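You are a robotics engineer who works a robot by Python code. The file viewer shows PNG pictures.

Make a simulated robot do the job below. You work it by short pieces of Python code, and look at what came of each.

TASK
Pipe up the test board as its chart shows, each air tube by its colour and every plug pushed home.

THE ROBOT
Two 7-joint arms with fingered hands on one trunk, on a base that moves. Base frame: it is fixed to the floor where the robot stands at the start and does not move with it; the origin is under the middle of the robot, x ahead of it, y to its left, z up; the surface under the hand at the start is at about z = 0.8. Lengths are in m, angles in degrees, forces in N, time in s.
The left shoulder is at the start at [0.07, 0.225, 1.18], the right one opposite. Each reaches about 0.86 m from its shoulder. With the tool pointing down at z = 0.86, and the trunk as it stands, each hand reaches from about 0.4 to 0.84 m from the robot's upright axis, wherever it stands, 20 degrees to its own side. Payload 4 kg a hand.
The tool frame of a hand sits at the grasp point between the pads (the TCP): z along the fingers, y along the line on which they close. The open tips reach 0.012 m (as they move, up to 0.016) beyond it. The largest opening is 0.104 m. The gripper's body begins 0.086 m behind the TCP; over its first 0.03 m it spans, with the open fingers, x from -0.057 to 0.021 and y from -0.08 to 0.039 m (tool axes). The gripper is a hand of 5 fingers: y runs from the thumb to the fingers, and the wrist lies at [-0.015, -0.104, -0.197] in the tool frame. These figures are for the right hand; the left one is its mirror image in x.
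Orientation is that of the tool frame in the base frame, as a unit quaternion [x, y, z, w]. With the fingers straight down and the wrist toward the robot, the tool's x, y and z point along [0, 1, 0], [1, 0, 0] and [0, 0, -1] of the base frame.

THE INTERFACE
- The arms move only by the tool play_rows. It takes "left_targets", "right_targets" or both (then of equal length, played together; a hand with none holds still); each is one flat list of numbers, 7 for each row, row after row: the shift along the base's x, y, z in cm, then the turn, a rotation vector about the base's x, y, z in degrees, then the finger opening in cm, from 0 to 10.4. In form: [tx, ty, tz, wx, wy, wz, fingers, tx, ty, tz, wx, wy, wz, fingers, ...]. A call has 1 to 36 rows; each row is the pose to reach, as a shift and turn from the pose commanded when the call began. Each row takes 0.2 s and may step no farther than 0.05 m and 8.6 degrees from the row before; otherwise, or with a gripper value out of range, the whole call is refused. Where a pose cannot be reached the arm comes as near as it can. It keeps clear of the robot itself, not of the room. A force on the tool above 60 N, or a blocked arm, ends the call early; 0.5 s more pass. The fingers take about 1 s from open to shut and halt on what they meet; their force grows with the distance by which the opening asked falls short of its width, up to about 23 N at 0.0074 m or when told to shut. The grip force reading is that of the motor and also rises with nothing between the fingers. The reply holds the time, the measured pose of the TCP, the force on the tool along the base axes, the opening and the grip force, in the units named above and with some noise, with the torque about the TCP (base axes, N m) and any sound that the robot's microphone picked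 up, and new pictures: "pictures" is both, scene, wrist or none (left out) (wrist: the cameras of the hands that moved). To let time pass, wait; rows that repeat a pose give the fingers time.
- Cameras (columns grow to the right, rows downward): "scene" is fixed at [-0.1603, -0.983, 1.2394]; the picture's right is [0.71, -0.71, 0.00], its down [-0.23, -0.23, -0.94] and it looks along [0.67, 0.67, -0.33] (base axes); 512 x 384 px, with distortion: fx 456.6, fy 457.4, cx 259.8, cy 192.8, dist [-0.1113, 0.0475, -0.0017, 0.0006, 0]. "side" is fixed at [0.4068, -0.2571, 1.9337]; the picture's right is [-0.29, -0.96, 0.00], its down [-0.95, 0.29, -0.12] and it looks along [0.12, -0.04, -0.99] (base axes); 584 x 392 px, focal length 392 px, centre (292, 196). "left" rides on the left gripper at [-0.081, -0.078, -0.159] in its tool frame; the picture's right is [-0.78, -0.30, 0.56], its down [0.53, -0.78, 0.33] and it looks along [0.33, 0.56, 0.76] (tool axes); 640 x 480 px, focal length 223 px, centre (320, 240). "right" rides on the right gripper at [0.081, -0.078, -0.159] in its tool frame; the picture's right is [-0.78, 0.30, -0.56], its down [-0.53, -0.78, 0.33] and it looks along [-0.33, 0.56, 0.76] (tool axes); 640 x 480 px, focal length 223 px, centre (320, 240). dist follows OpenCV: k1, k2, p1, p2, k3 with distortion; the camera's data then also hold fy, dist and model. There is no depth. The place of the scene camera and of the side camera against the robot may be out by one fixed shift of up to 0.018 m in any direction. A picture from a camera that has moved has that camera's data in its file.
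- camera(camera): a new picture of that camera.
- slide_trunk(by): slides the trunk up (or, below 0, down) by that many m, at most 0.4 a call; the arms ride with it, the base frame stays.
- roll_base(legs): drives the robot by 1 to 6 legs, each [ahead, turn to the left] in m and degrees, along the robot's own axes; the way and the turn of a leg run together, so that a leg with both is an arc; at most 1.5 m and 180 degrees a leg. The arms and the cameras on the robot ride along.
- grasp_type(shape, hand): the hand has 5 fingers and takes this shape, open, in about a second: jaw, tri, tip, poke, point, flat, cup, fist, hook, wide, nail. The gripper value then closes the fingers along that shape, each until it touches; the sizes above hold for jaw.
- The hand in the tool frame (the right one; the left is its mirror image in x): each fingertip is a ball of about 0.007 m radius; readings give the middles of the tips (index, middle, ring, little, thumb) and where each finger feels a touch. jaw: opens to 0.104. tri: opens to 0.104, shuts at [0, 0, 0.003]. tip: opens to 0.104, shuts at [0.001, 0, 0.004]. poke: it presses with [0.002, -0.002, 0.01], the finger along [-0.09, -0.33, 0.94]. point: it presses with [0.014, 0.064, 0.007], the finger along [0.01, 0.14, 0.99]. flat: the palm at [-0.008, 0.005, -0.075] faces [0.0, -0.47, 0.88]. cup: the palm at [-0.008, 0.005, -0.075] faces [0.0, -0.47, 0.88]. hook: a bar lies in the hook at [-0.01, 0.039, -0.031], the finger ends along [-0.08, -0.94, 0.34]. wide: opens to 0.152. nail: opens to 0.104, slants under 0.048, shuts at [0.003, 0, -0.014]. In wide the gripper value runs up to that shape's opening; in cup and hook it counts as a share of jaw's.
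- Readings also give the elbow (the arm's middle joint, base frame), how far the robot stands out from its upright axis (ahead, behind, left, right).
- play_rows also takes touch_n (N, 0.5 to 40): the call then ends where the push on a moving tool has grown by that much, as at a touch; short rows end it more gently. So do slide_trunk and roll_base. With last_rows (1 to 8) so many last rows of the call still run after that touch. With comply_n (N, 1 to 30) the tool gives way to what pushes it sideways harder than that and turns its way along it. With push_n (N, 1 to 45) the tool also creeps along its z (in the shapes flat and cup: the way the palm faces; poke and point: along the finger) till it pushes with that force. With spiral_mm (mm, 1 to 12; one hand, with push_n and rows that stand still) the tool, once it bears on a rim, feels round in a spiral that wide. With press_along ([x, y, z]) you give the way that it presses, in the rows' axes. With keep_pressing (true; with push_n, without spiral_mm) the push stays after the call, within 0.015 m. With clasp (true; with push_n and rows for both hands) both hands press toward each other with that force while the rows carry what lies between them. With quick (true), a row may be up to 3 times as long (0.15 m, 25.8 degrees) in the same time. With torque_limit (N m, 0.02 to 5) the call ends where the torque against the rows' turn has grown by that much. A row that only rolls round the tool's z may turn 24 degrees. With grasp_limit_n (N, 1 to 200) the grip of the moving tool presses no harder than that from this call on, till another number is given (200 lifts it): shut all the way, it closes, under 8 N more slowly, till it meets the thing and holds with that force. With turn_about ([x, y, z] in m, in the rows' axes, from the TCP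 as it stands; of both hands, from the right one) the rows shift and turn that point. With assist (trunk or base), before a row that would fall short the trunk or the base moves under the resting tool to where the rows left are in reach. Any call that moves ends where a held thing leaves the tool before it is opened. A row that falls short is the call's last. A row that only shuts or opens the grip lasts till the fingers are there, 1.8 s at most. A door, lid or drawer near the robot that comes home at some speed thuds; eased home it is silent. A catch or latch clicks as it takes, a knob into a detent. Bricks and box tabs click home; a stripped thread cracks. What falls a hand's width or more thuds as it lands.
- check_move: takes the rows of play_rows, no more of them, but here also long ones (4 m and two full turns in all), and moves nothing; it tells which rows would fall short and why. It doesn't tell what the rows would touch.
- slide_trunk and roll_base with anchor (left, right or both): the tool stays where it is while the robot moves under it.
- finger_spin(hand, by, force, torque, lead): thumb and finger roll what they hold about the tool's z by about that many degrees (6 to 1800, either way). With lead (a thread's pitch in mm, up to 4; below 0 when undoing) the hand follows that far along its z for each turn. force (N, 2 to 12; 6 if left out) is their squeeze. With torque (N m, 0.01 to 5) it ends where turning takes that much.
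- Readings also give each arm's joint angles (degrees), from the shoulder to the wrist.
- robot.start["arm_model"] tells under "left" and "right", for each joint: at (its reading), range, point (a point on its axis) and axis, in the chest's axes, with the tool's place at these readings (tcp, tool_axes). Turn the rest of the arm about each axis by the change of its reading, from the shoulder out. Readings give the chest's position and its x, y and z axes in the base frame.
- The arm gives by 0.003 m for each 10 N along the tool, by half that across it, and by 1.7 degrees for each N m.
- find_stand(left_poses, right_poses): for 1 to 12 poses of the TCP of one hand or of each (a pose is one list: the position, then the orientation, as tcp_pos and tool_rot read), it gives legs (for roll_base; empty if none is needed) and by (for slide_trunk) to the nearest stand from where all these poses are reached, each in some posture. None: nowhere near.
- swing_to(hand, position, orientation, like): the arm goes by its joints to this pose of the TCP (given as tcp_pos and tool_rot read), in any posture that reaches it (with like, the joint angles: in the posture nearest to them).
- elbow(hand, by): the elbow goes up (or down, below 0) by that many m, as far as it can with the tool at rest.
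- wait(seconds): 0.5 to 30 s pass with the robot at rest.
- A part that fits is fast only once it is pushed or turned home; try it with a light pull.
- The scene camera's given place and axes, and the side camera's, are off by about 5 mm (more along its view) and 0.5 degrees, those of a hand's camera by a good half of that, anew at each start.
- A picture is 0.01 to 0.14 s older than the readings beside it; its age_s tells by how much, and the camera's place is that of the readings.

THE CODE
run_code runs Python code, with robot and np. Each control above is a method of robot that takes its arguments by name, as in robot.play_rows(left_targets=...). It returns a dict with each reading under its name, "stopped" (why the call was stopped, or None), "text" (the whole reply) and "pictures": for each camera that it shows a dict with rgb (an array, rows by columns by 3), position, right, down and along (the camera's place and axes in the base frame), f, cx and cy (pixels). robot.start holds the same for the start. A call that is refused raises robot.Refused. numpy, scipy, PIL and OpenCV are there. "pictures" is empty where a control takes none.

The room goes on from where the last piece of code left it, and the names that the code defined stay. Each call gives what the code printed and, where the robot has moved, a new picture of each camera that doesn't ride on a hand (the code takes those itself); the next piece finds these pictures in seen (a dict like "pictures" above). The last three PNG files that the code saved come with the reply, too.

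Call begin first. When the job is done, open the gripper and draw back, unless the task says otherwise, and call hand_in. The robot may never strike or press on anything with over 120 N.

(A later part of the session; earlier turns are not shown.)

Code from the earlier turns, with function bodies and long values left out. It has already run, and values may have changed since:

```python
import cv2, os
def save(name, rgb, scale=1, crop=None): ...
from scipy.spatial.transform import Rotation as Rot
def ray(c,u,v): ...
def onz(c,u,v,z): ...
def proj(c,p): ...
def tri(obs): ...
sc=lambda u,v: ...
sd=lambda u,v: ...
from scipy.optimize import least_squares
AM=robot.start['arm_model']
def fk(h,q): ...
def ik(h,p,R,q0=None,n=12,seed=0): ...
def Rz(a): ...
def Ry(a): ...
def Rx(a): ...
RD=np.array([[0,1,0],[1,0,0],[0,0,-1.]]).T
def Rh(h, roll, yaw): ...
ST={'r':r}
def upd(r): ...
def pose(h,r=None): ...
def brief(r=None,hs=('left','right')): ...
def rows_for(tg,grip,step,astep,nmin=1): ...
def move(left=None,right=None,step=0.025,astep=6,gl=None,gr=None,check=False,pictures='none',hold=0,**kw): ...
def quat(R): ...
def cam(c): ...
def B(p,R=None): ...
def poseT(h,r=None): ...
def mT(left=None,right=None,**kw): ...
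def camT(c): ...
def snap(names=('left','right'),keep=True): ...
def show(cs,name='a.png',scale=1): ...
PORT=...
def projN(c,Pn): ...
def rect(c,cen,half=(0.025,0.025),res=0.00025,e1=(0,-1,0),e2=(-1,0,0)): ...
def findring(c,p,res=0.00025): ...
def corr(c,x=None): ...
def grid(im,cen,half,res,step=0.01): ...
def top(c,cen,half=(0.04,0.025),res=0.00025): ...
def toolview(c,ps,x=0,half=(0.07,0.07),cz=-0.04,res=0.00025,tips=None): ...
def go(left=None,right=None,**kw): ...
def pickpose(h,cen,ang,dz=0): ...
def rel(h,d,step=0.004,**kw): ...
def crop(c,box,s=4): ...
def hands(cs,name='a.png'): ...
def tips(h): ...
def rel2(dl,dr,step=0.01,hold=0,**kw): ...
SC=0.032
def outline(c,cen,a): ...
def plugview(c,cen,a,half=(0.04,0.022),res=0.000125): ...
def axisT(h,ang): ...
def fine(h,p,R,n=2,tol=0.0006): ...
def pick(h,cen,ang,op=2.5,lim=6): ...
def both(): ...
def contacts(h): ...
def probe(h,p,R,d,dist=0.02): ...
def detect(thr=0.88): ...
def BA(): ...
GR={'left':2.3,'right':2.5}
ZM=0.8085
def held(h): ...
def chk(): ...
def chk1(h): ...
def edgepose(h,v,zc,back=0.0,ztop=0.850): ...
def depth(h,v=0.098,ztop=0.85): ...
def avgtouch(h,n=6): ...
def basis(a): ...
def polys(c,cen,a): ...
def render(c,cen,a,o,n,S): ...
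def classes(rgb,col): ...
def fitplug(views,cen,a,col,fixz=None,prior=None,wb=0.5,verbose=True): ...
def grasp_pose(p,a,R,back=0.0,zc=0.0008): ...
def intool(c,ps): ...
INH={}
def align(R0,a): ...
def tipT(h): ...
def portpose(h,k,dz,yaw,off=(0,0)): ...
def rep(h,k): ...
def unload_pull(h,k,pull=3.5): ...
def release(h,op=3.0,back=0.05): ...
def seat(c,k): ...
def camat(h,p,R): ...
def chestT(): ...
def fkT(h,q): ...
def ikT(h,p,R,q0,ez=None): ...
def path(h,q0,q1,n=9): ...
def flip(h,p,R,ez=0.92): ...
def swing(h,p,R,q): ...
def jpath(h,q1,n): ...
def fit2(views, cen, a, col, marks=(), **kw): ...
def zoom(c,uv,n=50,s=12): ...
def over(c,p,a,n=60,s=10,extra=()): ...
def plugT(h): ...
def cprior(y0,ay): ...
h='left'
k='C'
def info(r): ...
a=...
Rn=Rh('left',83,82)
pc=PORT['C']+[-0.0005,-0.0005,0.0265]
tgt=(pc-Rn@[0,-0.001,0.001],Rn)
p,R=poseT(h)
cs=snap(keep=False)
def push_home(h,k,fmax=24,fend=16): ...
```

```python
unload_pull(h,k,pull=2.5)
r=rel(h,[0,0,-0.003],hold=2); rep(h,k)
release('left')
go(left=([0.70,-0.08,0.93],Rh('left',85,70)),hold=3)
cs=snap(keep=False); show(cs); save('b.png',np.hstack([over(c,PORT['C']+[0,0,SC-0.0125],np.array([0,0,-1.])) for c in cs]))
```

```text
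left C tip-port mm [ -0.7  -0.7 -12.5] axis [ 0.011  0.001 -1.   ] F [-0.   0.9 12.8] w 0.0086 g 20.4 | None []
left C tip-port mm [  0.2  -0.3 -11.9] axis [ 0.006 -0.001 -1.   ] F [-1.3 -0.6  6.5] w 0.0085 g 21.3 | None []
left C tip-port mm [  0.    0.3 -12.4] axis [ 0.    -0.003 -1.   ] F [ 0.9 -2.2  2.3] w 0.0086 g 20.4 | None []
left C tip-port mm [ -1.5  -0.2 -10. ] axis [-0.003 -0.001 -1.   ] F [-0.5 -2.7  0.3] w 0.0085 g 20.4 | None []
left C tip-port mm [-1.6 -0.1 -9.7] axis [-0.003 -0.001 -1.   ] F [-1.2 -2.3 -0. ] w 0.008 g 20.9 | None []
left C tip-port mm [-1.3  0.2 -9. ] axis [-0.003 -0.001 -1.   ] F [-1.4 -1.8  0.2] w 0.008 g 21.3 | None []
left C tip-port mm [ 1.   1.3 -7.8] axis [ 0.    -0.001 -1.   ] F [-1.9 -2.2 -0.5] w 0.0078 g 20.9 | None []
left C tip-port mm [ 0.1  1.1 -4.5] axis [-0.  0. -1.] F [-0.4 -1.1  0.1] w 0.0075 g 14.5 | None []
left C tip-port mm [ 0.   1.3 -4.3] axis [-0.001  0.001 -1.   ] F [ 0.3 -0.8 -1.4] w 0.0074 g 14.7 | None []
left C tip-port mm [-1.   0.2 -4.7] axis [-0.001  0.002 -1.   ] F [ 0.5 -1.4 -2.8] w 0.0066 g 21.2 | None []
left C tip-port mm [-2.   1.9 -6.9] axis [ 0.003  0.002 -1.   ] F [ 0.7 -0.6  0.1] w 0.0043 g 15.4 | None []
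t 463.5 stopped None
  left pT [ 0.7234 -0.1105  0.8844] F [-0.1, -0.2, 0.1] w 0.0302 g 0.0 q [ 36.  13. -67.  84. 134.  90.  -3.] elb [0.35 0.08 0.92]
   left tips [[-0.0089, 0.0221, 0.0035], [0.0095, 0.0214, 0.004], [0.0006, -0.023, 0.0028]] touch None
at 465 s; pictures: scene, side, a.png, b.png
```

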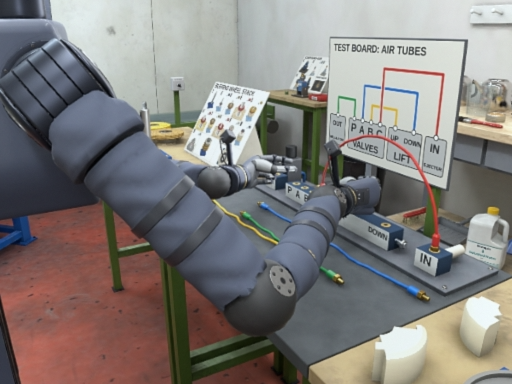

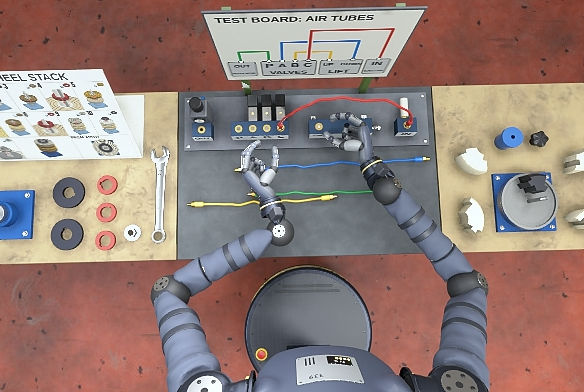

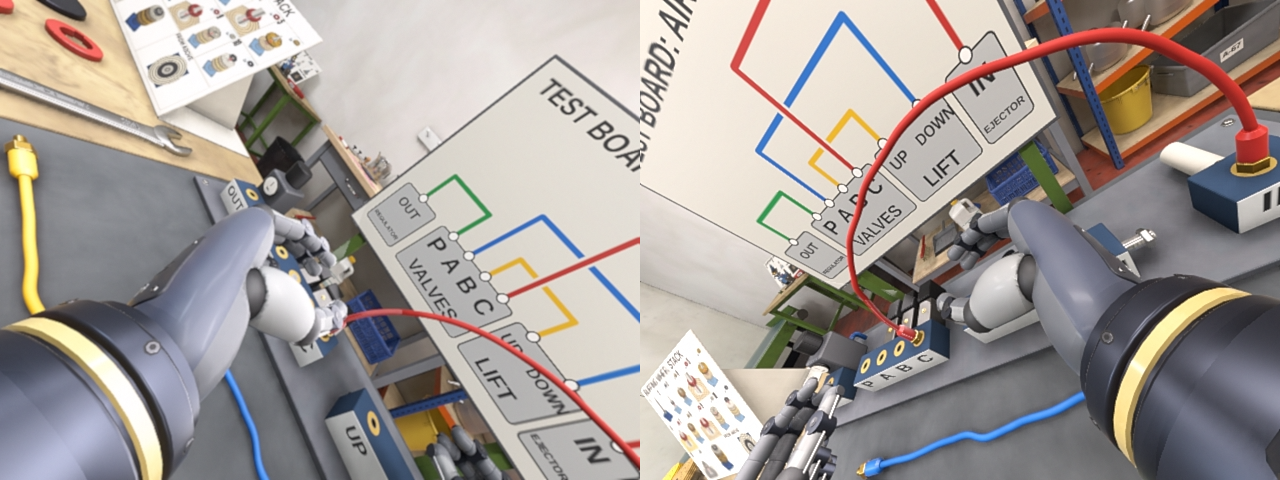

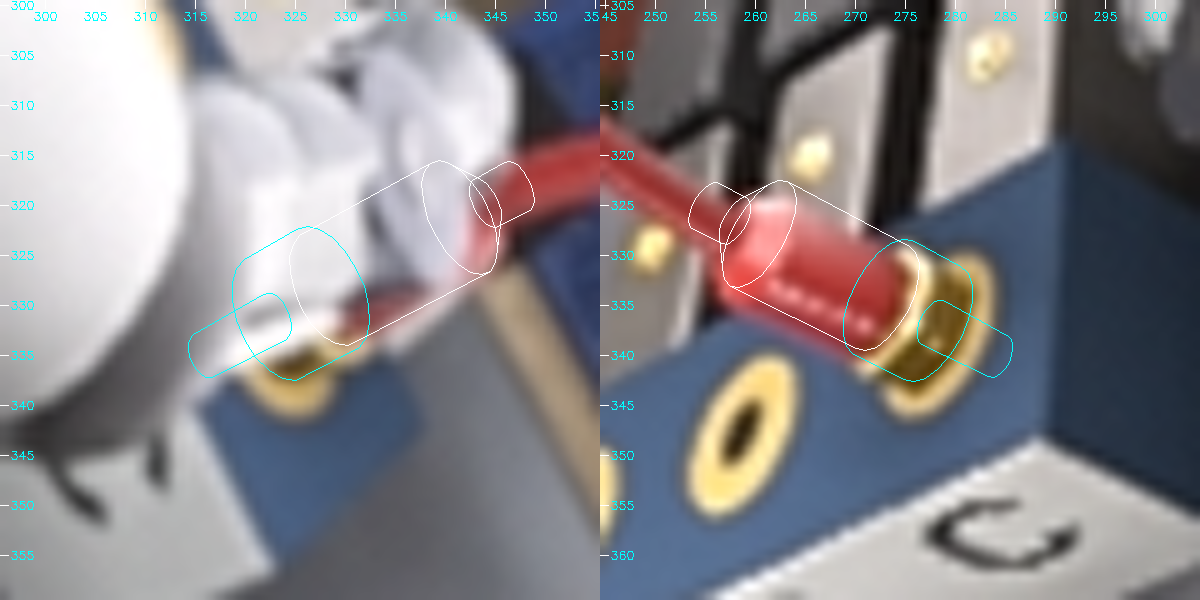

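```python
def ikbase(h,p,R,base,q0,ez):
    u0,v0,hd,z0=base; A=Rz(hd); o=np.array([u0,v0,z0]); lo,hi=np.array(AM[h]['range']).T
    def f(q):
        pp,RR,pts=fk(h,q)
        return np.r_[(o+A@pp-p)*100,Rot.from_matrix(A@RR@R.T).as_rotvec()*20,0.0002*(q-q0),((o+A@pts[3])[2]-ez)*3]
    s=least_squares(f,np.clip(q0,lo+1,hi-1),bounds=(lo,hi)); return np.round(s.x),round(np.linalg.norm(s.fun[:6]),2),np.round(o+A@fk(h,s.x)[2][3],2)
qn=np.array([20,15,-30,90,-40,-45,145.]); qp=np.array([35,10,-60,75,130,70,0.])
for base in [(0.08,-0.2,0,1.18),(0.08,-0.2,25,1.18),(0.08,-0.2,35,1.18),(0.10,-0.05,0,1.18),(0.10,0.05,0,1.18)]:
    print(base)
    for h,k,yaw,q0 in [('right','UP',75,qn),('right','DOWN',75,qn),('right','P',70,qn),('right','P',70,qp),('left','OUT',65,qp),('left','B',75,qp),('left','A',97,qp)]:
        print('  ',h,k,yaw,*ikbase(h,PORT[k]+[0,0,0.02],Rh(h,81,yaw),base,q0,0.89))
```

```text
(0.08, -0.2, 0, 1.18)
   right UP 75 [ 23. -13. -30.  67. -78. -55. 166.] 0.0 [ 0.29 -0.34  0.89]
   right DOWN 75 [ 25.  11. -40.  81. -56. -60. 166.] 0.0 [ 0.3  -0.47  0.89]
   right P 70 [ 44. -23. -62.  42. -50. -65. 172.] 5.08 [ 0.36 -0.28  0.97]
   right P 70 [ 55. -23. -90.  35. 153.  71.  10.] 4.14 [ 0.39 -0.28  1.01]
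   left OUT 65 [ 15.  23. -16.  84. 138.  26. -26.] 0.0 [0.25 0.15 0.89]
   left B 75 [ 26.   7. -41.  77. 122.  61. -13.] 0.0 [0.31 0.05 0.89]
   left A 97 [ 26. -10. -22.  64.  99.  69. -10.] 0.0 [ 0.31 -0.04  0.9 ]
(0.08, -0.2, 25, 1.18)
   right UP 75 [ 17.  23. -35.  92. -54. -81. 170.] 0.0 [ 0.38 -0.44  0.89]
   right DOWN 75 [  1.  29. -16. 102. -52. -67. 168.] 0.0 [ 0.33 -0.51  0.89]
   right P 70 [ 30. -19. -15.  55. -90. -65. 172.] 0.4 [ 0.35 -0.2   0.92]
   right P 70 [ 32. -15. -23.  53.  97.  69.  -5.] 0.0 [ 0.36 -0.21  0.92]
   left OUT 65 [ 32. -10. -16.  55. 133.   8. -47.] 0.0 [0.25 0.06 0.92]
   left B 75 [ 35. -23. -44.  43. 103.  44.  -3.] 0.01 [ 0.27 -0.02  0.94]
   left A 97 [ 54. -23. -89.  32. 153.  74.  12.] 1.76 [0.33 0.   1.01]
(0.08, -0.2, 35, 1.18)
   right UP 75 [  5.  29. -23. 100. -54. -83. 170.] 0.0 [ 0.39 -0.44  0.89]
   right DOWN 75 [-13.  27.   2. 107. -53. -65. 167.] 0.0 [ 0.32 -0.49  0.89]
   right P 70 [ 25.  -7. -17.  67. -80. -71. 169.] 0.0 [ 0.37 -0.22  0.89]
   right P 70 [ 25.  -6. -19.  67. 101.  72. -11.] 0.0 [ 0.37 -0.22  0.89]
   left OUT 65 [ 42. -19. -21.  35.  61.   6.  25.] 0.01 [0.25 0.06 0.96]
   left B 75 [ 52. -23. -90.  39. 143.  51.   9.] 2.28 [0.28 0.04 1.  ]
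   left A 97 [ 53. -23. -90.  41. 150.  67.   7.] 5.42 [0.29 0.04 1.  ]
(0.1, -0.05, 0, 1.18)
   right UP 75 [ 22.  17. -41.  87. -53. -61. 167.] 0.0 [ 0.3  -0.36  0.89]
   right DOWN 75 [ 14.  24. -24.  90. -49. -45. 163.] 0.0 [ 0.26 -0.4   0.89]
   right P 70 [ 24. -18. -35.  61. -81. -56. 169.] 0.0 [ 0.31 -0.16  0.9 ]
   right P 70 [ 24. -18. -35.  61.  99.  57. -11.] 0.0 [ 0.31 -0.16  0.9 ]
   left OUT 65 [ 21.  19. -40.  88. 129.  49. -15.] 0.0 [0.3  0.27 0.89]
   left B 75 [ 25. -18. -35.  60.  99.  61. -10.] 0.0 [0.31 0.06 0.9 ]
   left A 97 [ 38. -23. -39.  38. 105.  86.   3.] 0.01 [0.37 0.03 0.95]
(0.1, 0.05, 0, 1.18)
   right UP 75 [ 15.  24. -27.  90. -49. -48. 163.] 0.0 [ 0.27 -0.3   0.89]
   right DOWN 75 [ 11.  26.  -8.  86. -42. -29. 154.] 0.0 [ 0.24 -0.32  0.89]
   right P 70 [ 26.   4. -47.  77. -59. -63. 168.] 0.0 [ 0.33 -0.18  0.89]
   right P 70 [ 26.   4. -48.  77. 121.  63. -12.] 0.0 [ 0.33 -0.18  0.89]
   left OUT 65 [ 26.   8. -48.  80. 124.  58. -13.] 0.0 [0.33 0.31 0.89]
   left B 75 [ 52. -23. -88.  34. 151.  81.  12.] 0.65 [0.4  0.13 1.  ]
   left A 97 [ 55. -23. -90.  34. 162.  95.  14.] 3.78 [0.41 0.13 1.01]
at 465 s; pictures: none, as the robot has not moved
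```

```python
go(right=([0.66,-0.33,0.93],Rh('right',70,25)),left=([0.66,0.0,0.95],Rh('left',80,55)))
go(right=([0.615,-0.42,0.875],RD),hold=1)
r=upd(robot.grasp_type(shape='nail',hand='right')); GR['right']=2.6
r=rel('right',[0,0,0],hold=3); both()
cs=snap(keep=False); show(cs)
p,a,im=fitplug([cs[1]],[0.59,-0.396,ZM],[0,-1,0],'green',fixz=ZM); print(p,a,np.degrees(np.arctan2(a[0],-a[1])))
save('b.png',np.hstack([im[:353],plugview(cs[1],p,a)]))
```

```text
t 472.6 stopped None
  left pT [0.6587 0.0007 0.9511] F [0.04, -0.07, 0.06] w 0.0302 g 0.1 q [ 33.  56. -66. 120. 148.  62.  -2.] elb [0.28 0.29 1.02]
  right pT [ 0.614  -0.4198  0.8733] F [0.0, 0.09, 0.04] w 0.0261 g 0.2 q [ 66.  55. -80. 115.  40. -68.  65.] elb [ 0.33 -0.69  1.1 ]
   left tips [[-0.0089, 0.0221, 0.0035], [0.0095, 0.0214, 0.004], [0.0006, -0.023, 0.0028]] touch None
   right tips [[0.002, 0.0213, -0.0129], [-0.0091, -0.0038, -0.0471], [0.0025, -0.0215, -0.0157]] touch None
[ 0.5887 -0.3959  0.8085] [-0.0176 -0.9998  0.    ] -1.0103575124872832
at 473 s; pictures: scene, side, a.png, b.png
```

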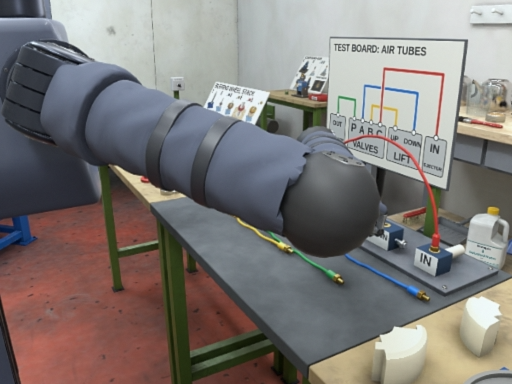

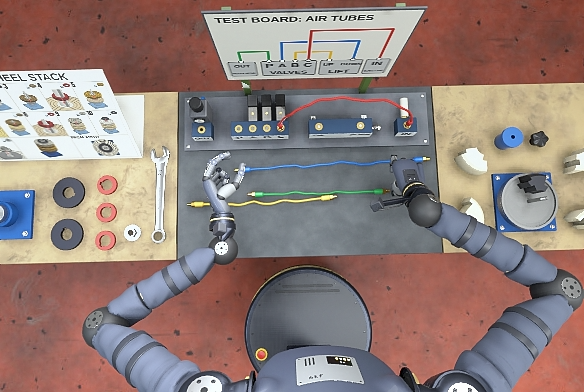

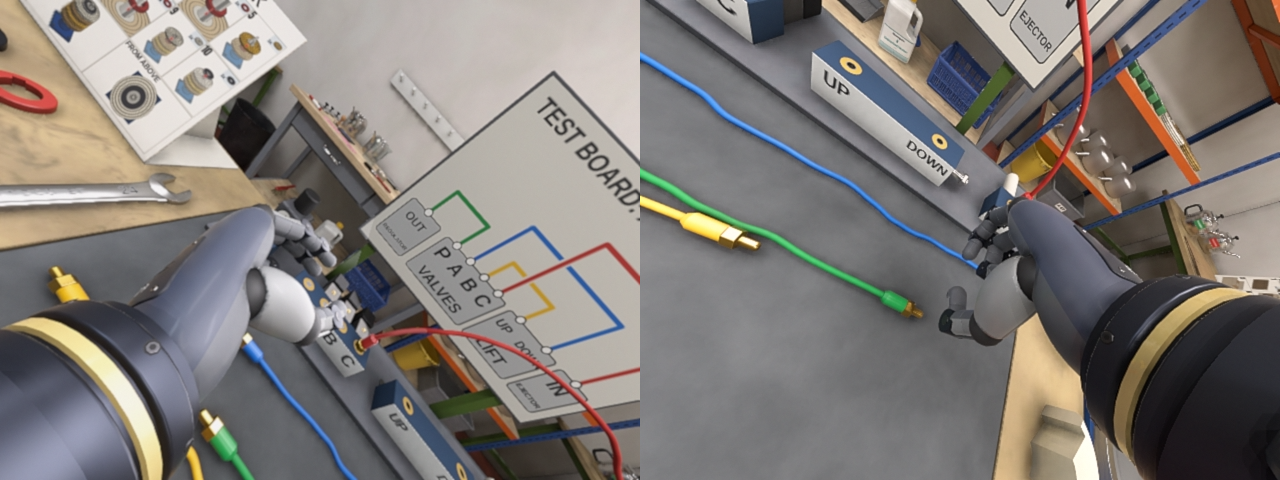

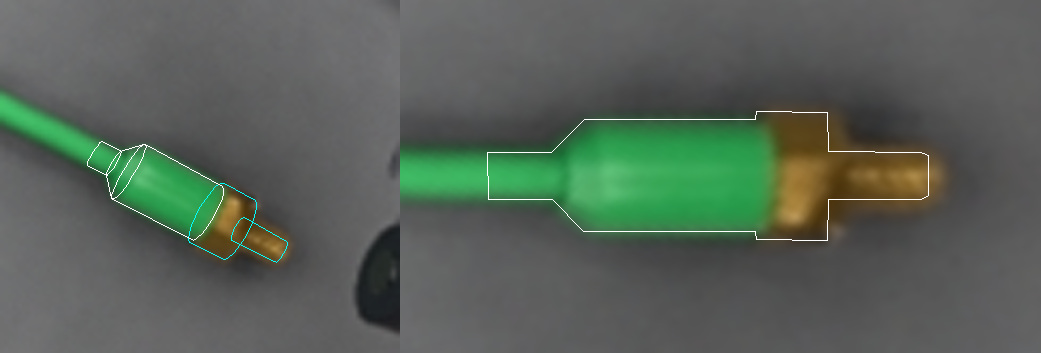

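```python
def nailpick(h,cen,ang,op=2.9,lim=5,R0=None):
    GR[h]=op; R=Rz(ang)@RD; s=1 if h=='right' else -1
    p=np.array(cen)-R@[0.003*s,0,-0.014]
    go(**{h:(p+[0,0,0.03],R)},step=0.015); go(**{h:(p+[0,0,0.016],R)},hold=2,step=0.006); fine(h,p+[0,0,0.016],R)
    r=rel(h,[0,0,-0.022],step=0.002,touch_n=2); brief(hs=[h]); tips(h)
    if poseT(h)[0][2]>0.7985: print('HIGH TOUCH'); return False
    r=rel(h,[0,0,0],hold=5,push_n=3,press_along=[0,0,-1])
    r=rel(h,[0,0,0],g=0.0,grasp_limit_n=lim,hold=2,push_n=3,press_along=[0,0,-1]); brief(hs=[h]); tips(h)
    c0=snap([h],keep=False)[0]
    r=rel(h,[0,0,0.014],step=0.004,hold=2); brief(hs=[h]); tips(h)
    hands([c0,snap([h],keep=False)[0]])
    return r['stopped'] is None
print(nailpick('right',[0.5887,-0.3975,ZM],-1))
```

```text
t 479.2 stopped stopped in row 11 (right hand): the force on the tool changed by as much as was asked; the commanded pose now lies on the row's line, as far along as the tool got
  right pT [ 0.5887 -0.3988  0.7944] F [-0.6, 0.4, 1.7] w 0.0283 g 0.0 q [ 57.  51. -84. 113.  27. -66.  74.] elb [ 0.33 -0.67  1.06]
   right tips [[0.002, 0.0206, -0.0142], [-0.0091, -0.0038, -0.0471], [0.0026, -0.0223, -0.0151]] touch [[0.0053, 0.017, -0.0076], None, None, None, None]
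t 482.1 stopped None
  right pT [ 0.589  -0.3988  0.7939] F [0.48, -0.5, 2.43] w 0.013 g 5.9 q [ 56.  51. -84. 113.  27. -66.  74.] elb [ 0.33 -0.67  1.06]
   right tips [[0.0039, 0.0127, -0.0143], [-0.0087, -0.0042, -0.0513], [0.0033, -0.0145, -0.0157]] touch [[0.004, 0.011, -0.012], None, None, None, [0.0032, -0.009, -0.0144]]
t 483.4 stopped None
  right pT [ 0.5901 -0.3988  0.8061] F [0.08, -0.16, -0.2] w 0.0121 g 5.4 q [ 58.  52. -83. 114.  28. -67.  74.] elb [ 0.33 -0.67  1.06]
   right tips [[0.0033, 0.0128, -0.0141], [-0.0086, -0.0027, -0.0571], [0.0033, -0.0145, -0.0157]] touch [[0.0032, 0.0073, -0.0147], None, None, None, [0.0025, -0.0087, -0.0145]]
True
at 483 s; pictures: scene, side, a.png
```

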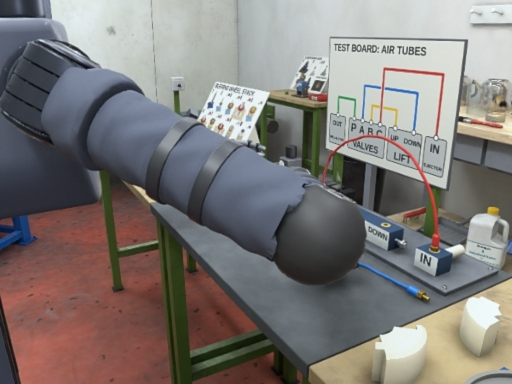

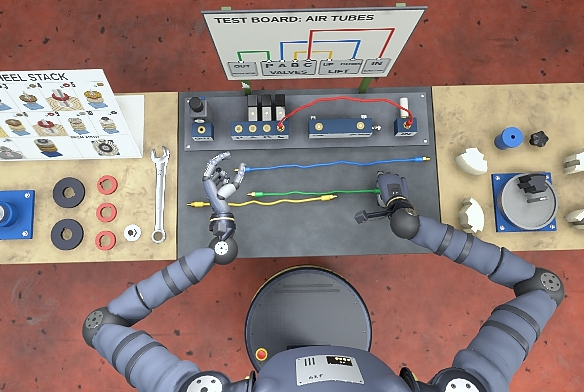

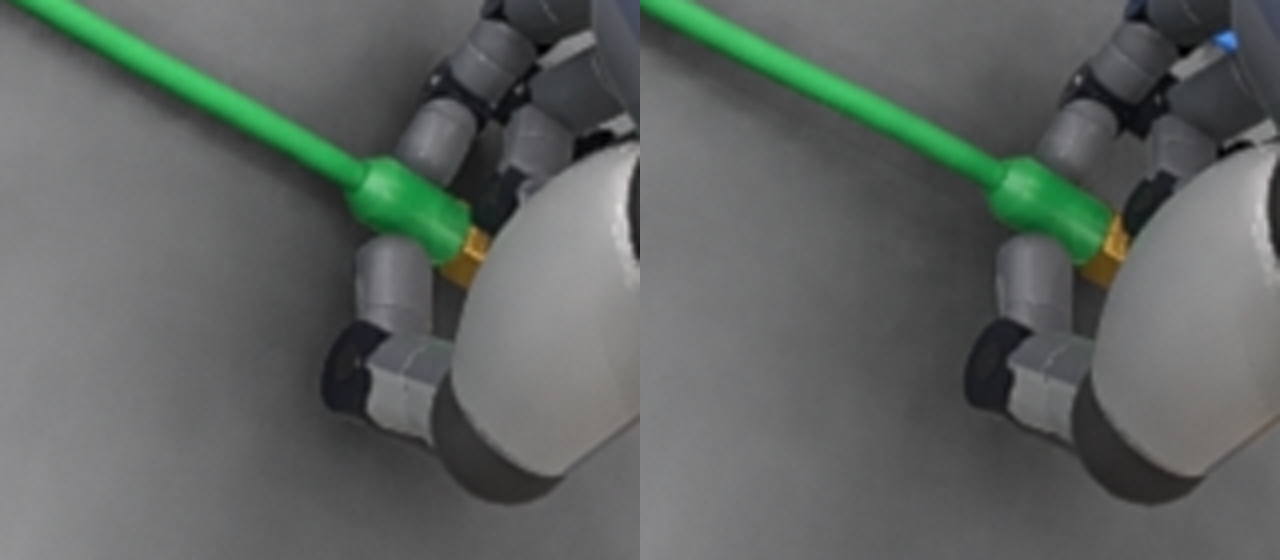

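```python
h='right'
def nl(h):
    t=ST['r'].get(h+'_touch'); 
    if ST['r']['stopped'] or t is None or t[0] is None or t[4] is None: brief(hs=[h]); tips(h); raise RuntimeError('check')
ims=[]
rel(h,[0,0,0],hold=3,grasp_limit_n=8); tips(h); nl(h)
upd(robot.wait(seconds=4)); tips(h); nl(h); ims.append(crop(snap([h],keep=False)[0],(220,220,380,360),2.5))
go(right=([0.60,-0.385,0.85],Ry(-25)@RD),step=0.006,astep=2,hold=2); tips(h); nl(h); ims.append(crop(snap([h],keep=False)[0],(220,220,380,360),2.5))
upd(robot.wait(seconds=8)); tips(h); nl(h); ims.append(crop(snap([h],keep=False)[0],(220,220,380,360),2.5)); brief()
save('a.png',np.hstack(ims))
```

```text
right tips [[0.003, 0.0105, -0.0144], [-0.0088, -0.0013, -0.058], [0.0033, -0.0145, -0.0157]] touch [[0.0038, 0.0064, -0.0154], None, None, None, [0.0036, -0.0093, -0.0126]]
   right tips [[0.003, 0.0105, -0.0144], [-0.0093, -0.0023, -0.059], [0.0033, -0.0145, -0.0157]] touch [[0.0035, 0.0077, -0.016], None, None, None, [0.0031, -0.008, -0.0137]]
   right tips [[0.0039, 0.0106, -0.0122], [-0.0093, -0.0023, -0.059], [0.0031, -0.0138, -0.0149]] touch [[0.0036, 0.0062, -0.014], None, None, None, [0.0031, -0.0093, -0.0141]]
   right tips [[0.0033, 0.01, -0.0138], [-0.0093, -0.0023, -0.059], [0.0031, -0.0138, -0.0149]] touch [[0.0027, 0.0067, -0.014], None, None, None, [0.0031, -0.0102, -0.0142]]
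t 499.4 stopped None
  left pT [0.6587 0.0007 0.9511] F [-0.02, -0.06, 0.08] w 0.0302 g 0.0 q [ 33.  56. -66. 120. 148.  62.  -2.] elb [0.27 0.29 1.02]
  right pT [ 0.5993 -0.3858  0.8501] F [0.03, 0.02, -0.25] w 0.0085 g 7.8 q [ 50.  54. -84. 124.  -8. -69.  89.] elb [ 0.3  -0.68  1.04]
at 499 s; pictures: scene, side, a.png
```

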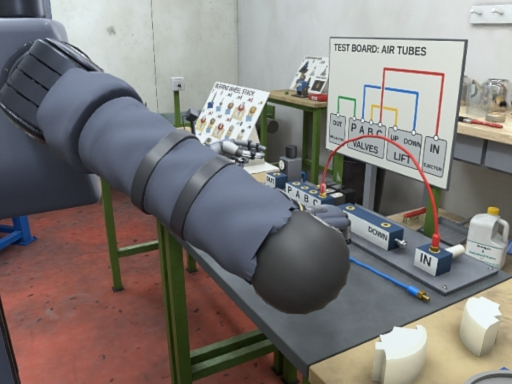

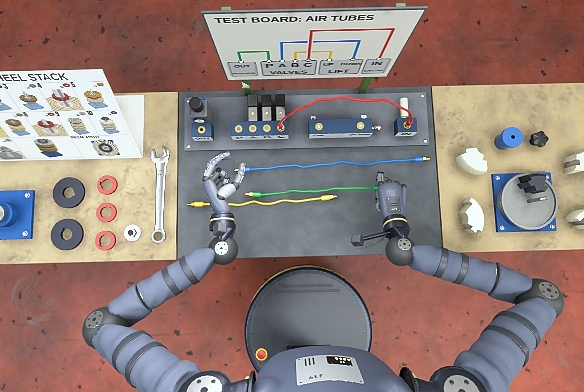

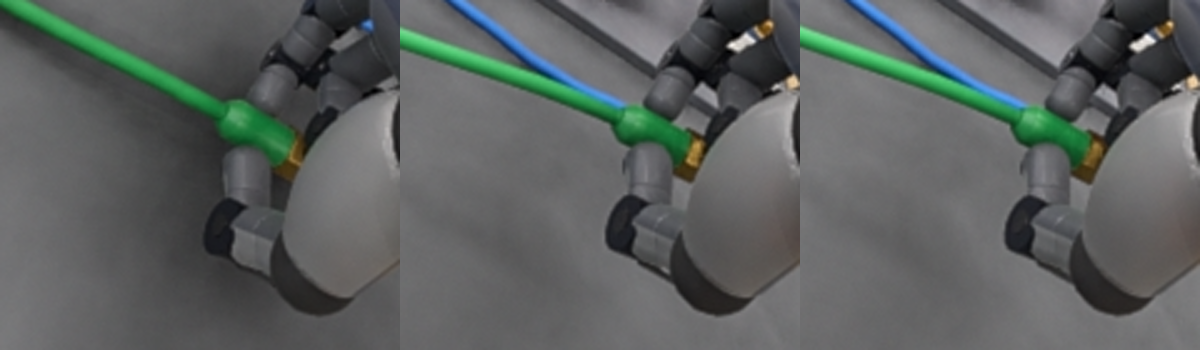

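```python
go(left=([0.66,0.08,0.96],Rh('left',78,55)))
for p,R in [([0.605,-0.355,0.94],Ry(-25)@Rh('right',-10,0)),([0.62,-0.27,1.05],Ry(-28)@Rh('right',-20,0)),([0.64,-0.17,1.13],Ry(-30)@Rh('right',-25,0)),([0.66,-0.13,1.255],Ry(-35)@Rh('right',-25,0))]:
    go(right=(p,R),step=0.01,astep=3); nl('right'); tips('right')
upd(robot.wait(seconds=2)); both(); nl('right')
cs=snap(keep=False); show(cs); hands([cs[1]],'b.png')
```

```text
right tips [[0.0033, 0.01, -0.0138], [-0.0093, -0.0023, -0.059], [0.0031, -0.0138, -0.0149]] touch [[0.0028, 0.0058, -0.0138], None, None, None, [0.0032, -0.0103, -0.0134]]
   right tips [[0.0033, 0.01, -0.0138], [-0.0093, -0.0023, -0.059], [0.0031, -0.0138, -0.0149]] touch [[0.0027, 0.0056, -0.0142], None, None, None, [0.0033, -0.0102, -0.0135]]
   right tips [[0.0033, 0.01, -0.0138], [-0.0093, -0.0023, -0.059], [0.0031, -0.0138, -0.0149]] touch [[0.0028, 0.0062, -0.0138], None, None, None, [0.0027, -0.0094, -0.0142]]
   right tips [[0.0033, 0.01, -0.0138], [-0.0093, -0.0023, -0.059], [0.0023, -0.0146, -0.0153]] touch [[0.0014, 0.0055, -0.0135], None, None, None, [0.0025, -0.0086, -0.0138]]
t 515.1 stopped None
  left pT [0.6606 0.079  0.9583] F [0.02, -0.08, -0.02] w 0.0299 g 0.1 q [ 33.  70. -63. 120. 151.  52.   4.] elb [0.23 0.32 1.07]
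  right pT [ 0.6611 -0.129   1.2545] F [0.0, -0.02, -0.51] w 0.0085 g 7.9 q [ 120.   -7.  -93.   80.   46. -105.   74.] elb [ 0.43 -0.37  1.34]
   left tips [[-0.0089, 0.0221, 0.0035], [0.0095, 0.0214, 0.004], [0.0006, -0.023, 0.0028]] touch None
   right tips [[0.0033, 0.01, -0.0138], [-0.0093, -0.0023, -0.059], [0.0023, -0.0146, -0.0153]] touch [[0.0022, 0.0054, -0.0132], None, None, None, [0.0031, -0.0084, -0.0131]]
at 515 s; pictures: scene, side, a.png, b.png
```

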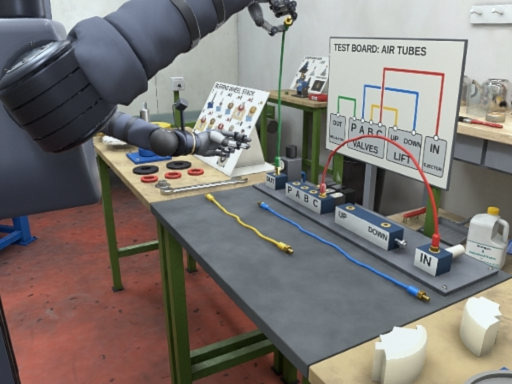

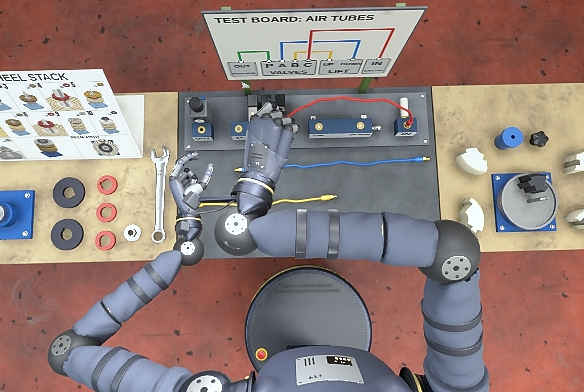

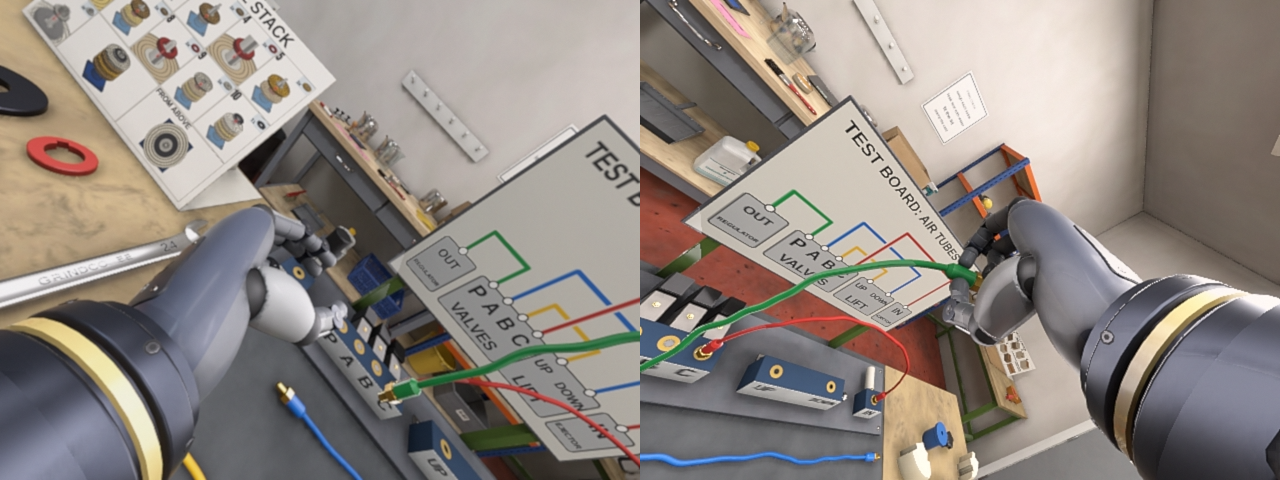

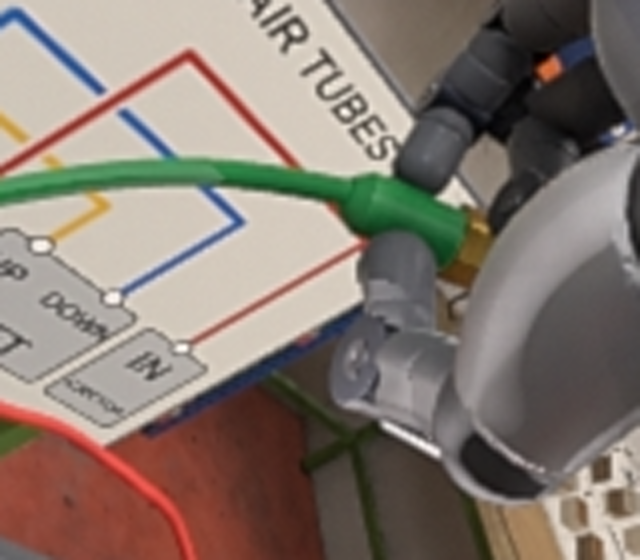

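```python
def scn():
    c=camT(cam('scene')); c['name']='scene'; return c
v1=cs[0]; p0,e=tri([(corr(v1),406,389),(scn(),277,172)]); print(p0,e)
go(left=(p0+[-0.06,0.065,0.0],Rh('left',78,68)),step=0.015,hold=3); brief(hs=['left']); v2=snap(['left'],keep=False)[0]
def blob(c,p,col,n=70):
    uv=proj(corr(c),p); o=np.round(uv-n/2).astype(int); o=np.clip(o,0,[640-n,480-n]); m,_=classes(np.array(c['rgb'])[o[1]:o[1]+n,o[0]:o[0]+n],col)
    d=cv2.distanceTransform((m>0.5).astype(np.uint8),cv2.DIST_L2,5); d=cv2.GaussianBlur(d,(0,0),2); j,i=np.unravel_index(d.argmax(),d.shape); return o+[i,j]
p0,e=tri([(corr(v),*blob(v,p0,'green')) for v in (v1,v2)]); print(p0,e)
p,a,im=fitplug([v1,v2],p0,[0,0,-1],'green'); print(p,a); save('a.png',np.hstack([over(v,p,a) for v in (v1,v2)]))
```

```text
[ 0.6909 -0.0602  0.9196] [array([-6.3,  5.2]), array([ 1.8, -2.8])]
t 517.2 stopped None
  left pT [0.6299 0.0047 0.9214] F [-0.09, -0.04, 0.11] w 0.0299 g 0.0 q [ 29.  49. -67. 122. 144.  82.  -6.] elb [0.27 0.26 0.97]
[ 0.6753 -0.0442  0.9418] [array([-3.8,  1.1]), array([ 3.9, -0.9])]
[ 0.6763 -0.044   0.9426] [ 0.0383 -0.0251 -0.999 ]
at 517 s; pictures: scene, side, a.png
```

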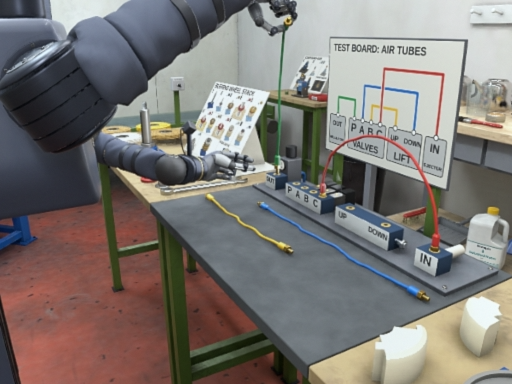

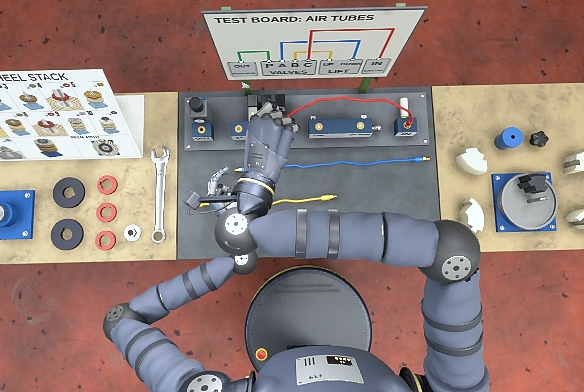

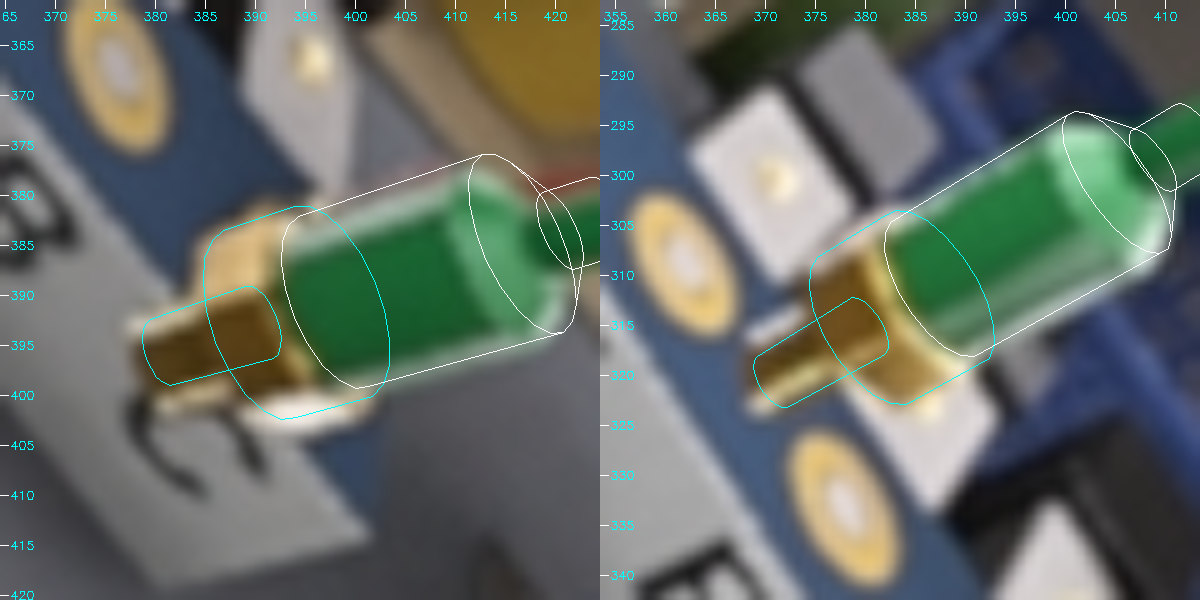

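```python
def cen2(c,p,col,n=50):
    uv=proj(corr(c),p+[0,0,-0.005]); o=np.round(uv-n/2).astype(int); m,b=classes(np.array(c['rgb'])[o[1]:o[1]+n,o[0]:o[0]+n],col)
    d=cv2.distanceTransform((m>0.5).astype(np.uint8),cv2.DIST_L2,5); w=np.clip(d-3,0,None); yy,xx=np.mgrid[:n,:n]; return o+[(w*xx).sum()/w.sum(),(w*yy).sum()/w.sum()]
for i in range(5):
    upd(robot.wait(seconds=0.5)); v2=snap(['left'],keep=False)[0]; print(cen2(v2,p,'green'))
go(left=(p+[0.03,0.09,-0.02],Rh('left',78,62)),step=0.015,hold=3); brief(hs=['left']); v1=snap(['left'],keep=False)[0]
go(left=(p+[-0.055,0.025,-0.02],Rh('left',78,50)),step=0.015,hold=3); brief(hs=['left']); v3=snap(['left'],keep=False)[0]
p,a,im=fitplug([v1,v2,v3],p,[0,0,-1],'green',wb=0.8); print(p,a); save('a.png',np.hstack([over(v,p,a,n=64,s=8) for v in (v1,v2,v3)]))
```

```text
[397.2888 305.5264]
[397.4403 305.4778]
[397.3431 305.5052]
[397.2322 305.5714]
[397.1221 305.609 ]
t 521.8 stopped None
  left pT [0.7063 0.0472 0.9217] F [0.38, -0.18, 0.18] w 0.0299 g 0.1 q [ 35.  53. -64. 109. 150.  61.  -2.] elb [0.29 0.28 1.01]
t 524.1 stopped None
  left pT [ 0.6209 -0.0195  0.9205] F [0.03, -0.08, -0.1] w 0.0299 g 0.1 q [ 29.  58. -68. 123. 143.  60.  -2.] elb [0.25 0.3  1.01]
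[ 0.6774 -0.0453  0.9415] [ 0.0322 -0.0249 -0.9992]
at 524 s; pictures: scene, side, a.png
```

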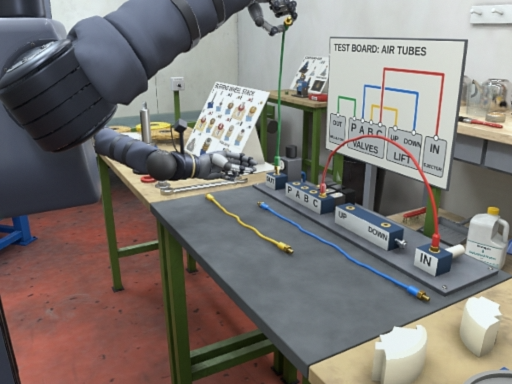

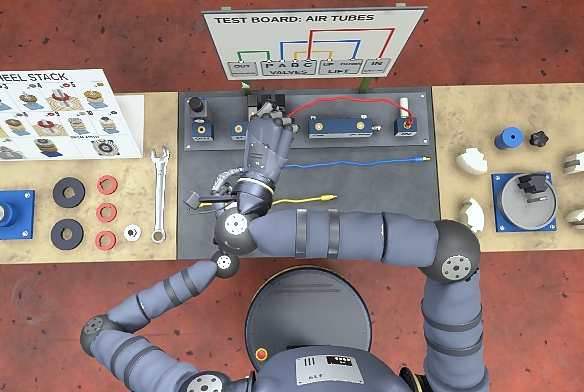

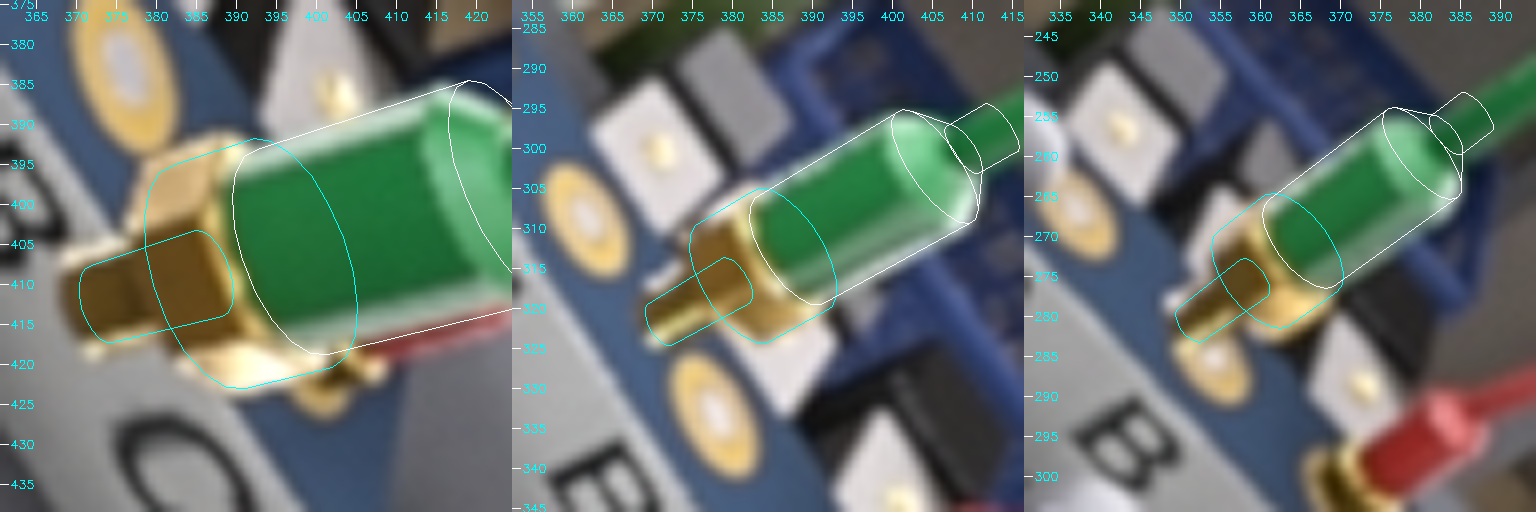

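```python
def align2(R0,at,aw):
    d=R0@at; w=np.cross(d,aw); s=np.linalg.norm(w)
    return Rot.from_rotvec(w/s*np.arcsin(s)).as_matrix()@R0 if s>1e-9 else R0
def hang_grasp(h,p,a,yaw,tilt=11,zc=0.0004):
    s=1 if h=='left' else -1; at=np.array([s*np.cos(np.radians(tilt)),0,np.sin(np.radians(tilt))])
    R=align2(Rh(h,90-tilt,yaw),at,a); g=np.array(p)+a*0.0007; want=np.array([0,-0.001,zc]); P_=g-R@want
    GR[h]=3.2
    go(**{h:(P_-R[:,2]*0.04,R)},step=0.015); go(**{h:(P_,R)},step=0.006,hold=2)
    for i in range(6):
        pp,RR=poseT(h); e=RR.T@(g-pp)-want
        if abs(e[0])<0.001 and abs(e[1])<0.002 and abs(e[2])<0.0007: break
        mT(**{h:(pp+(P_-pp)*(1 if i<2 else 0.7),R)},hold=2)
    pp,RR=poseT(h); INH[h]=(RR.T@(np.array(p)-pp),RR.T@a); print(i,INH[h])
    c0=snap([h],keep=False)[0]; return over(c0,np.array(p),a)
def firm(h,lim=18):
    rel(h,[0,0,0],hold=2,g=0.0,grasp_limit_n=5); tips(h)
    rel(h,[0,0,0],hold=3,grasp_limit_n=12); rel(h,[0,0,0],hold=3,grasp_limit_n=lim); brief(hs=[h]); tips(h); T=avgtouch(h,4); print(T)
    return T
p=p+[0,0,-0.0007]
im=hang_grasp('left',p,a,60); save('a.png',im)
```

```text
3 (array([ 0.0001, -0.0014,  0.0003]), array([0.9821, 0.0011, 0.1882]))
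at 529 s; pictures: scene, side, a.png
```

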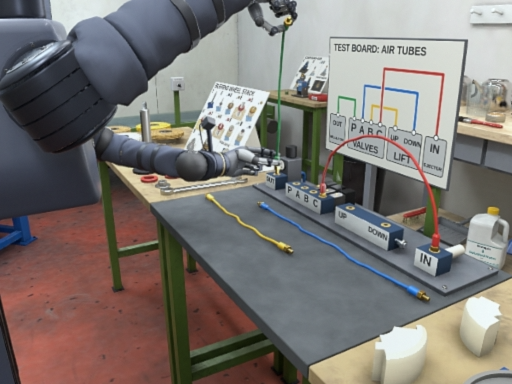

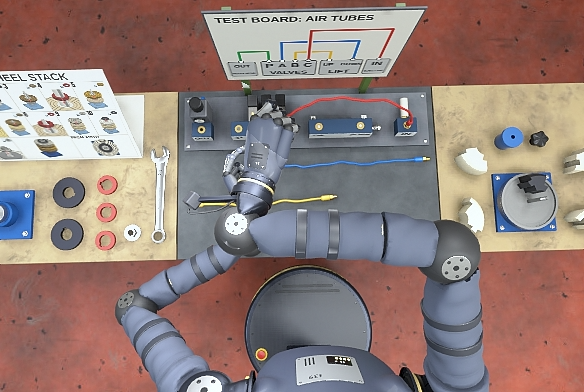

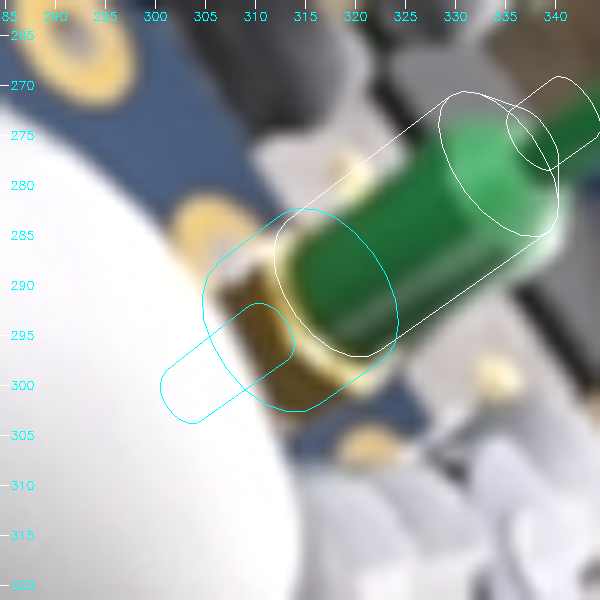

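```python
h='left'
def inhand(h,col,T,views=None,marks=(),x0=None):
    s=1 if h=='left' else -1
    ym=((T[0,1]+T[1,1])/2+T[2,1])/2; ay=(T[1,1]-T[0,1])/abs(T[1,0]-T[0,0])
    own=intool(snap([h],keep=False)[0],poseT(h)); V=[own]+(views or []); p0,a0=INH[h]
    def pr(p,b):
        return 2*((p[1]-b[1]*p[0]/b[0]-ym)/0.0004)**2+2*((b[1]-ay*0.5)/0.025)**2+2*((b[2]-a0[2])/0.05)**2+2*((p[0]-p0[0])/0.001)**2
    p,a,_=fit2(V,[p0[0],ym,p0[2]],a0,col,marks=marks,wb=0.3,prior=pr); print('ym',ym,'ay',ay,'fit',p,a,'tip',p+a*SC)
    return p,a,V
rel(h,[0,0,0],hold=2,g=0.0,grasp_limit_n=5); tips(h); T=avgtouch(h,5); print(T)
p_,a_,V=inhand(h,'green',T); save('a.png',over(V[0],p_,a_))
```

```text
left tips [[-0.0088, 0.0101, 0.0041], [0.0084, 0.0113, 0.0045], [-0.0001, -0.0163, 0.003]] touch [[-0.0084, 0.0052, 0.0028], [0.008, 0.0059, 0.0043], None, None, [-0.0012, -0.0097, 0.0037]]
[[-0.0078  0.005   0.0033]
 [ 0.008   0.0061  0.0049]
 [-0.0008 -0.01    0.0037]]
ym -0.0021999999999999997 ay 0.06852791878172591 fit [ 0.0004 -0.0022  0.0099] [0.9825 0.0408 0.1817] tip [ 0.0318 -0.0009  0.0157]
at 534 s; pictures: scene, side, a.png
```

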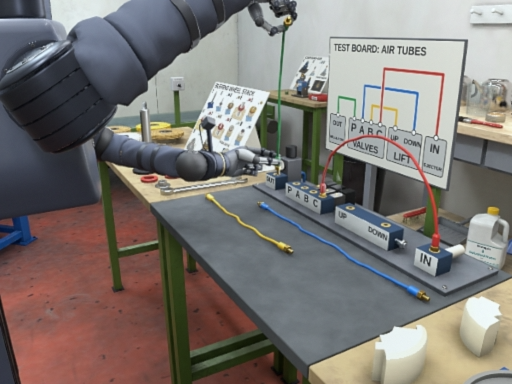

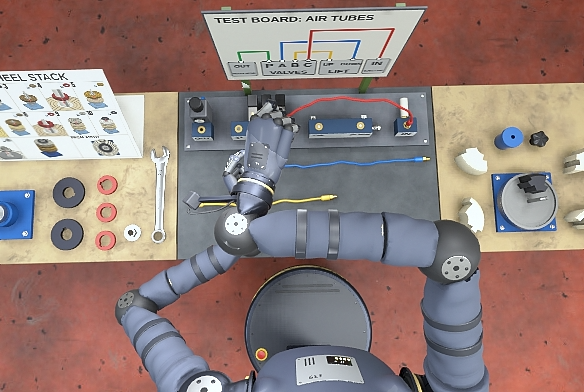

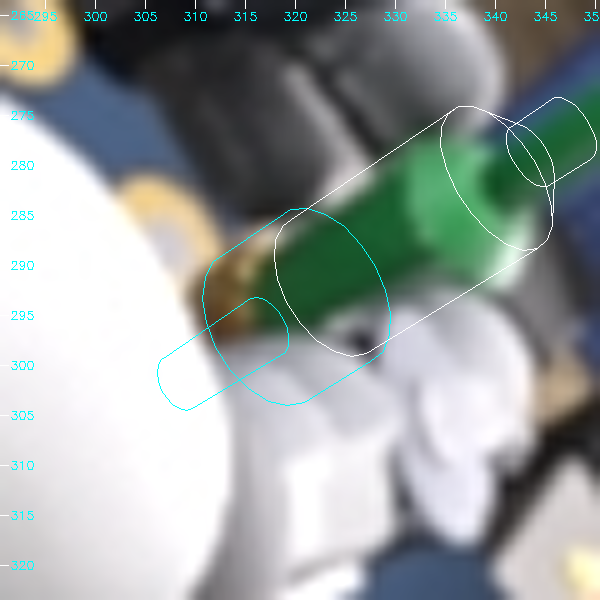

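```python
def exitpt(c,uv,y):
    o,d=ray(c,*uv); return o+d*(y-o[1])/d[1]
print(exitpt(V[0],(340.5,281.5),-0.003))
pp,RR=poseT(h); rel(h,[0,0,0],g=2.6,hold=2)
r=rel(h,RR[:,2]*0.002,hold=3); p2,R2=poseT(h); print(RR.T@(p2-pp))
```

```text
[-0.0106 -0.003   0.0077]
[ 0.0002 -0.0008  0.0029]
at 536 s; pictures: scene, side
```

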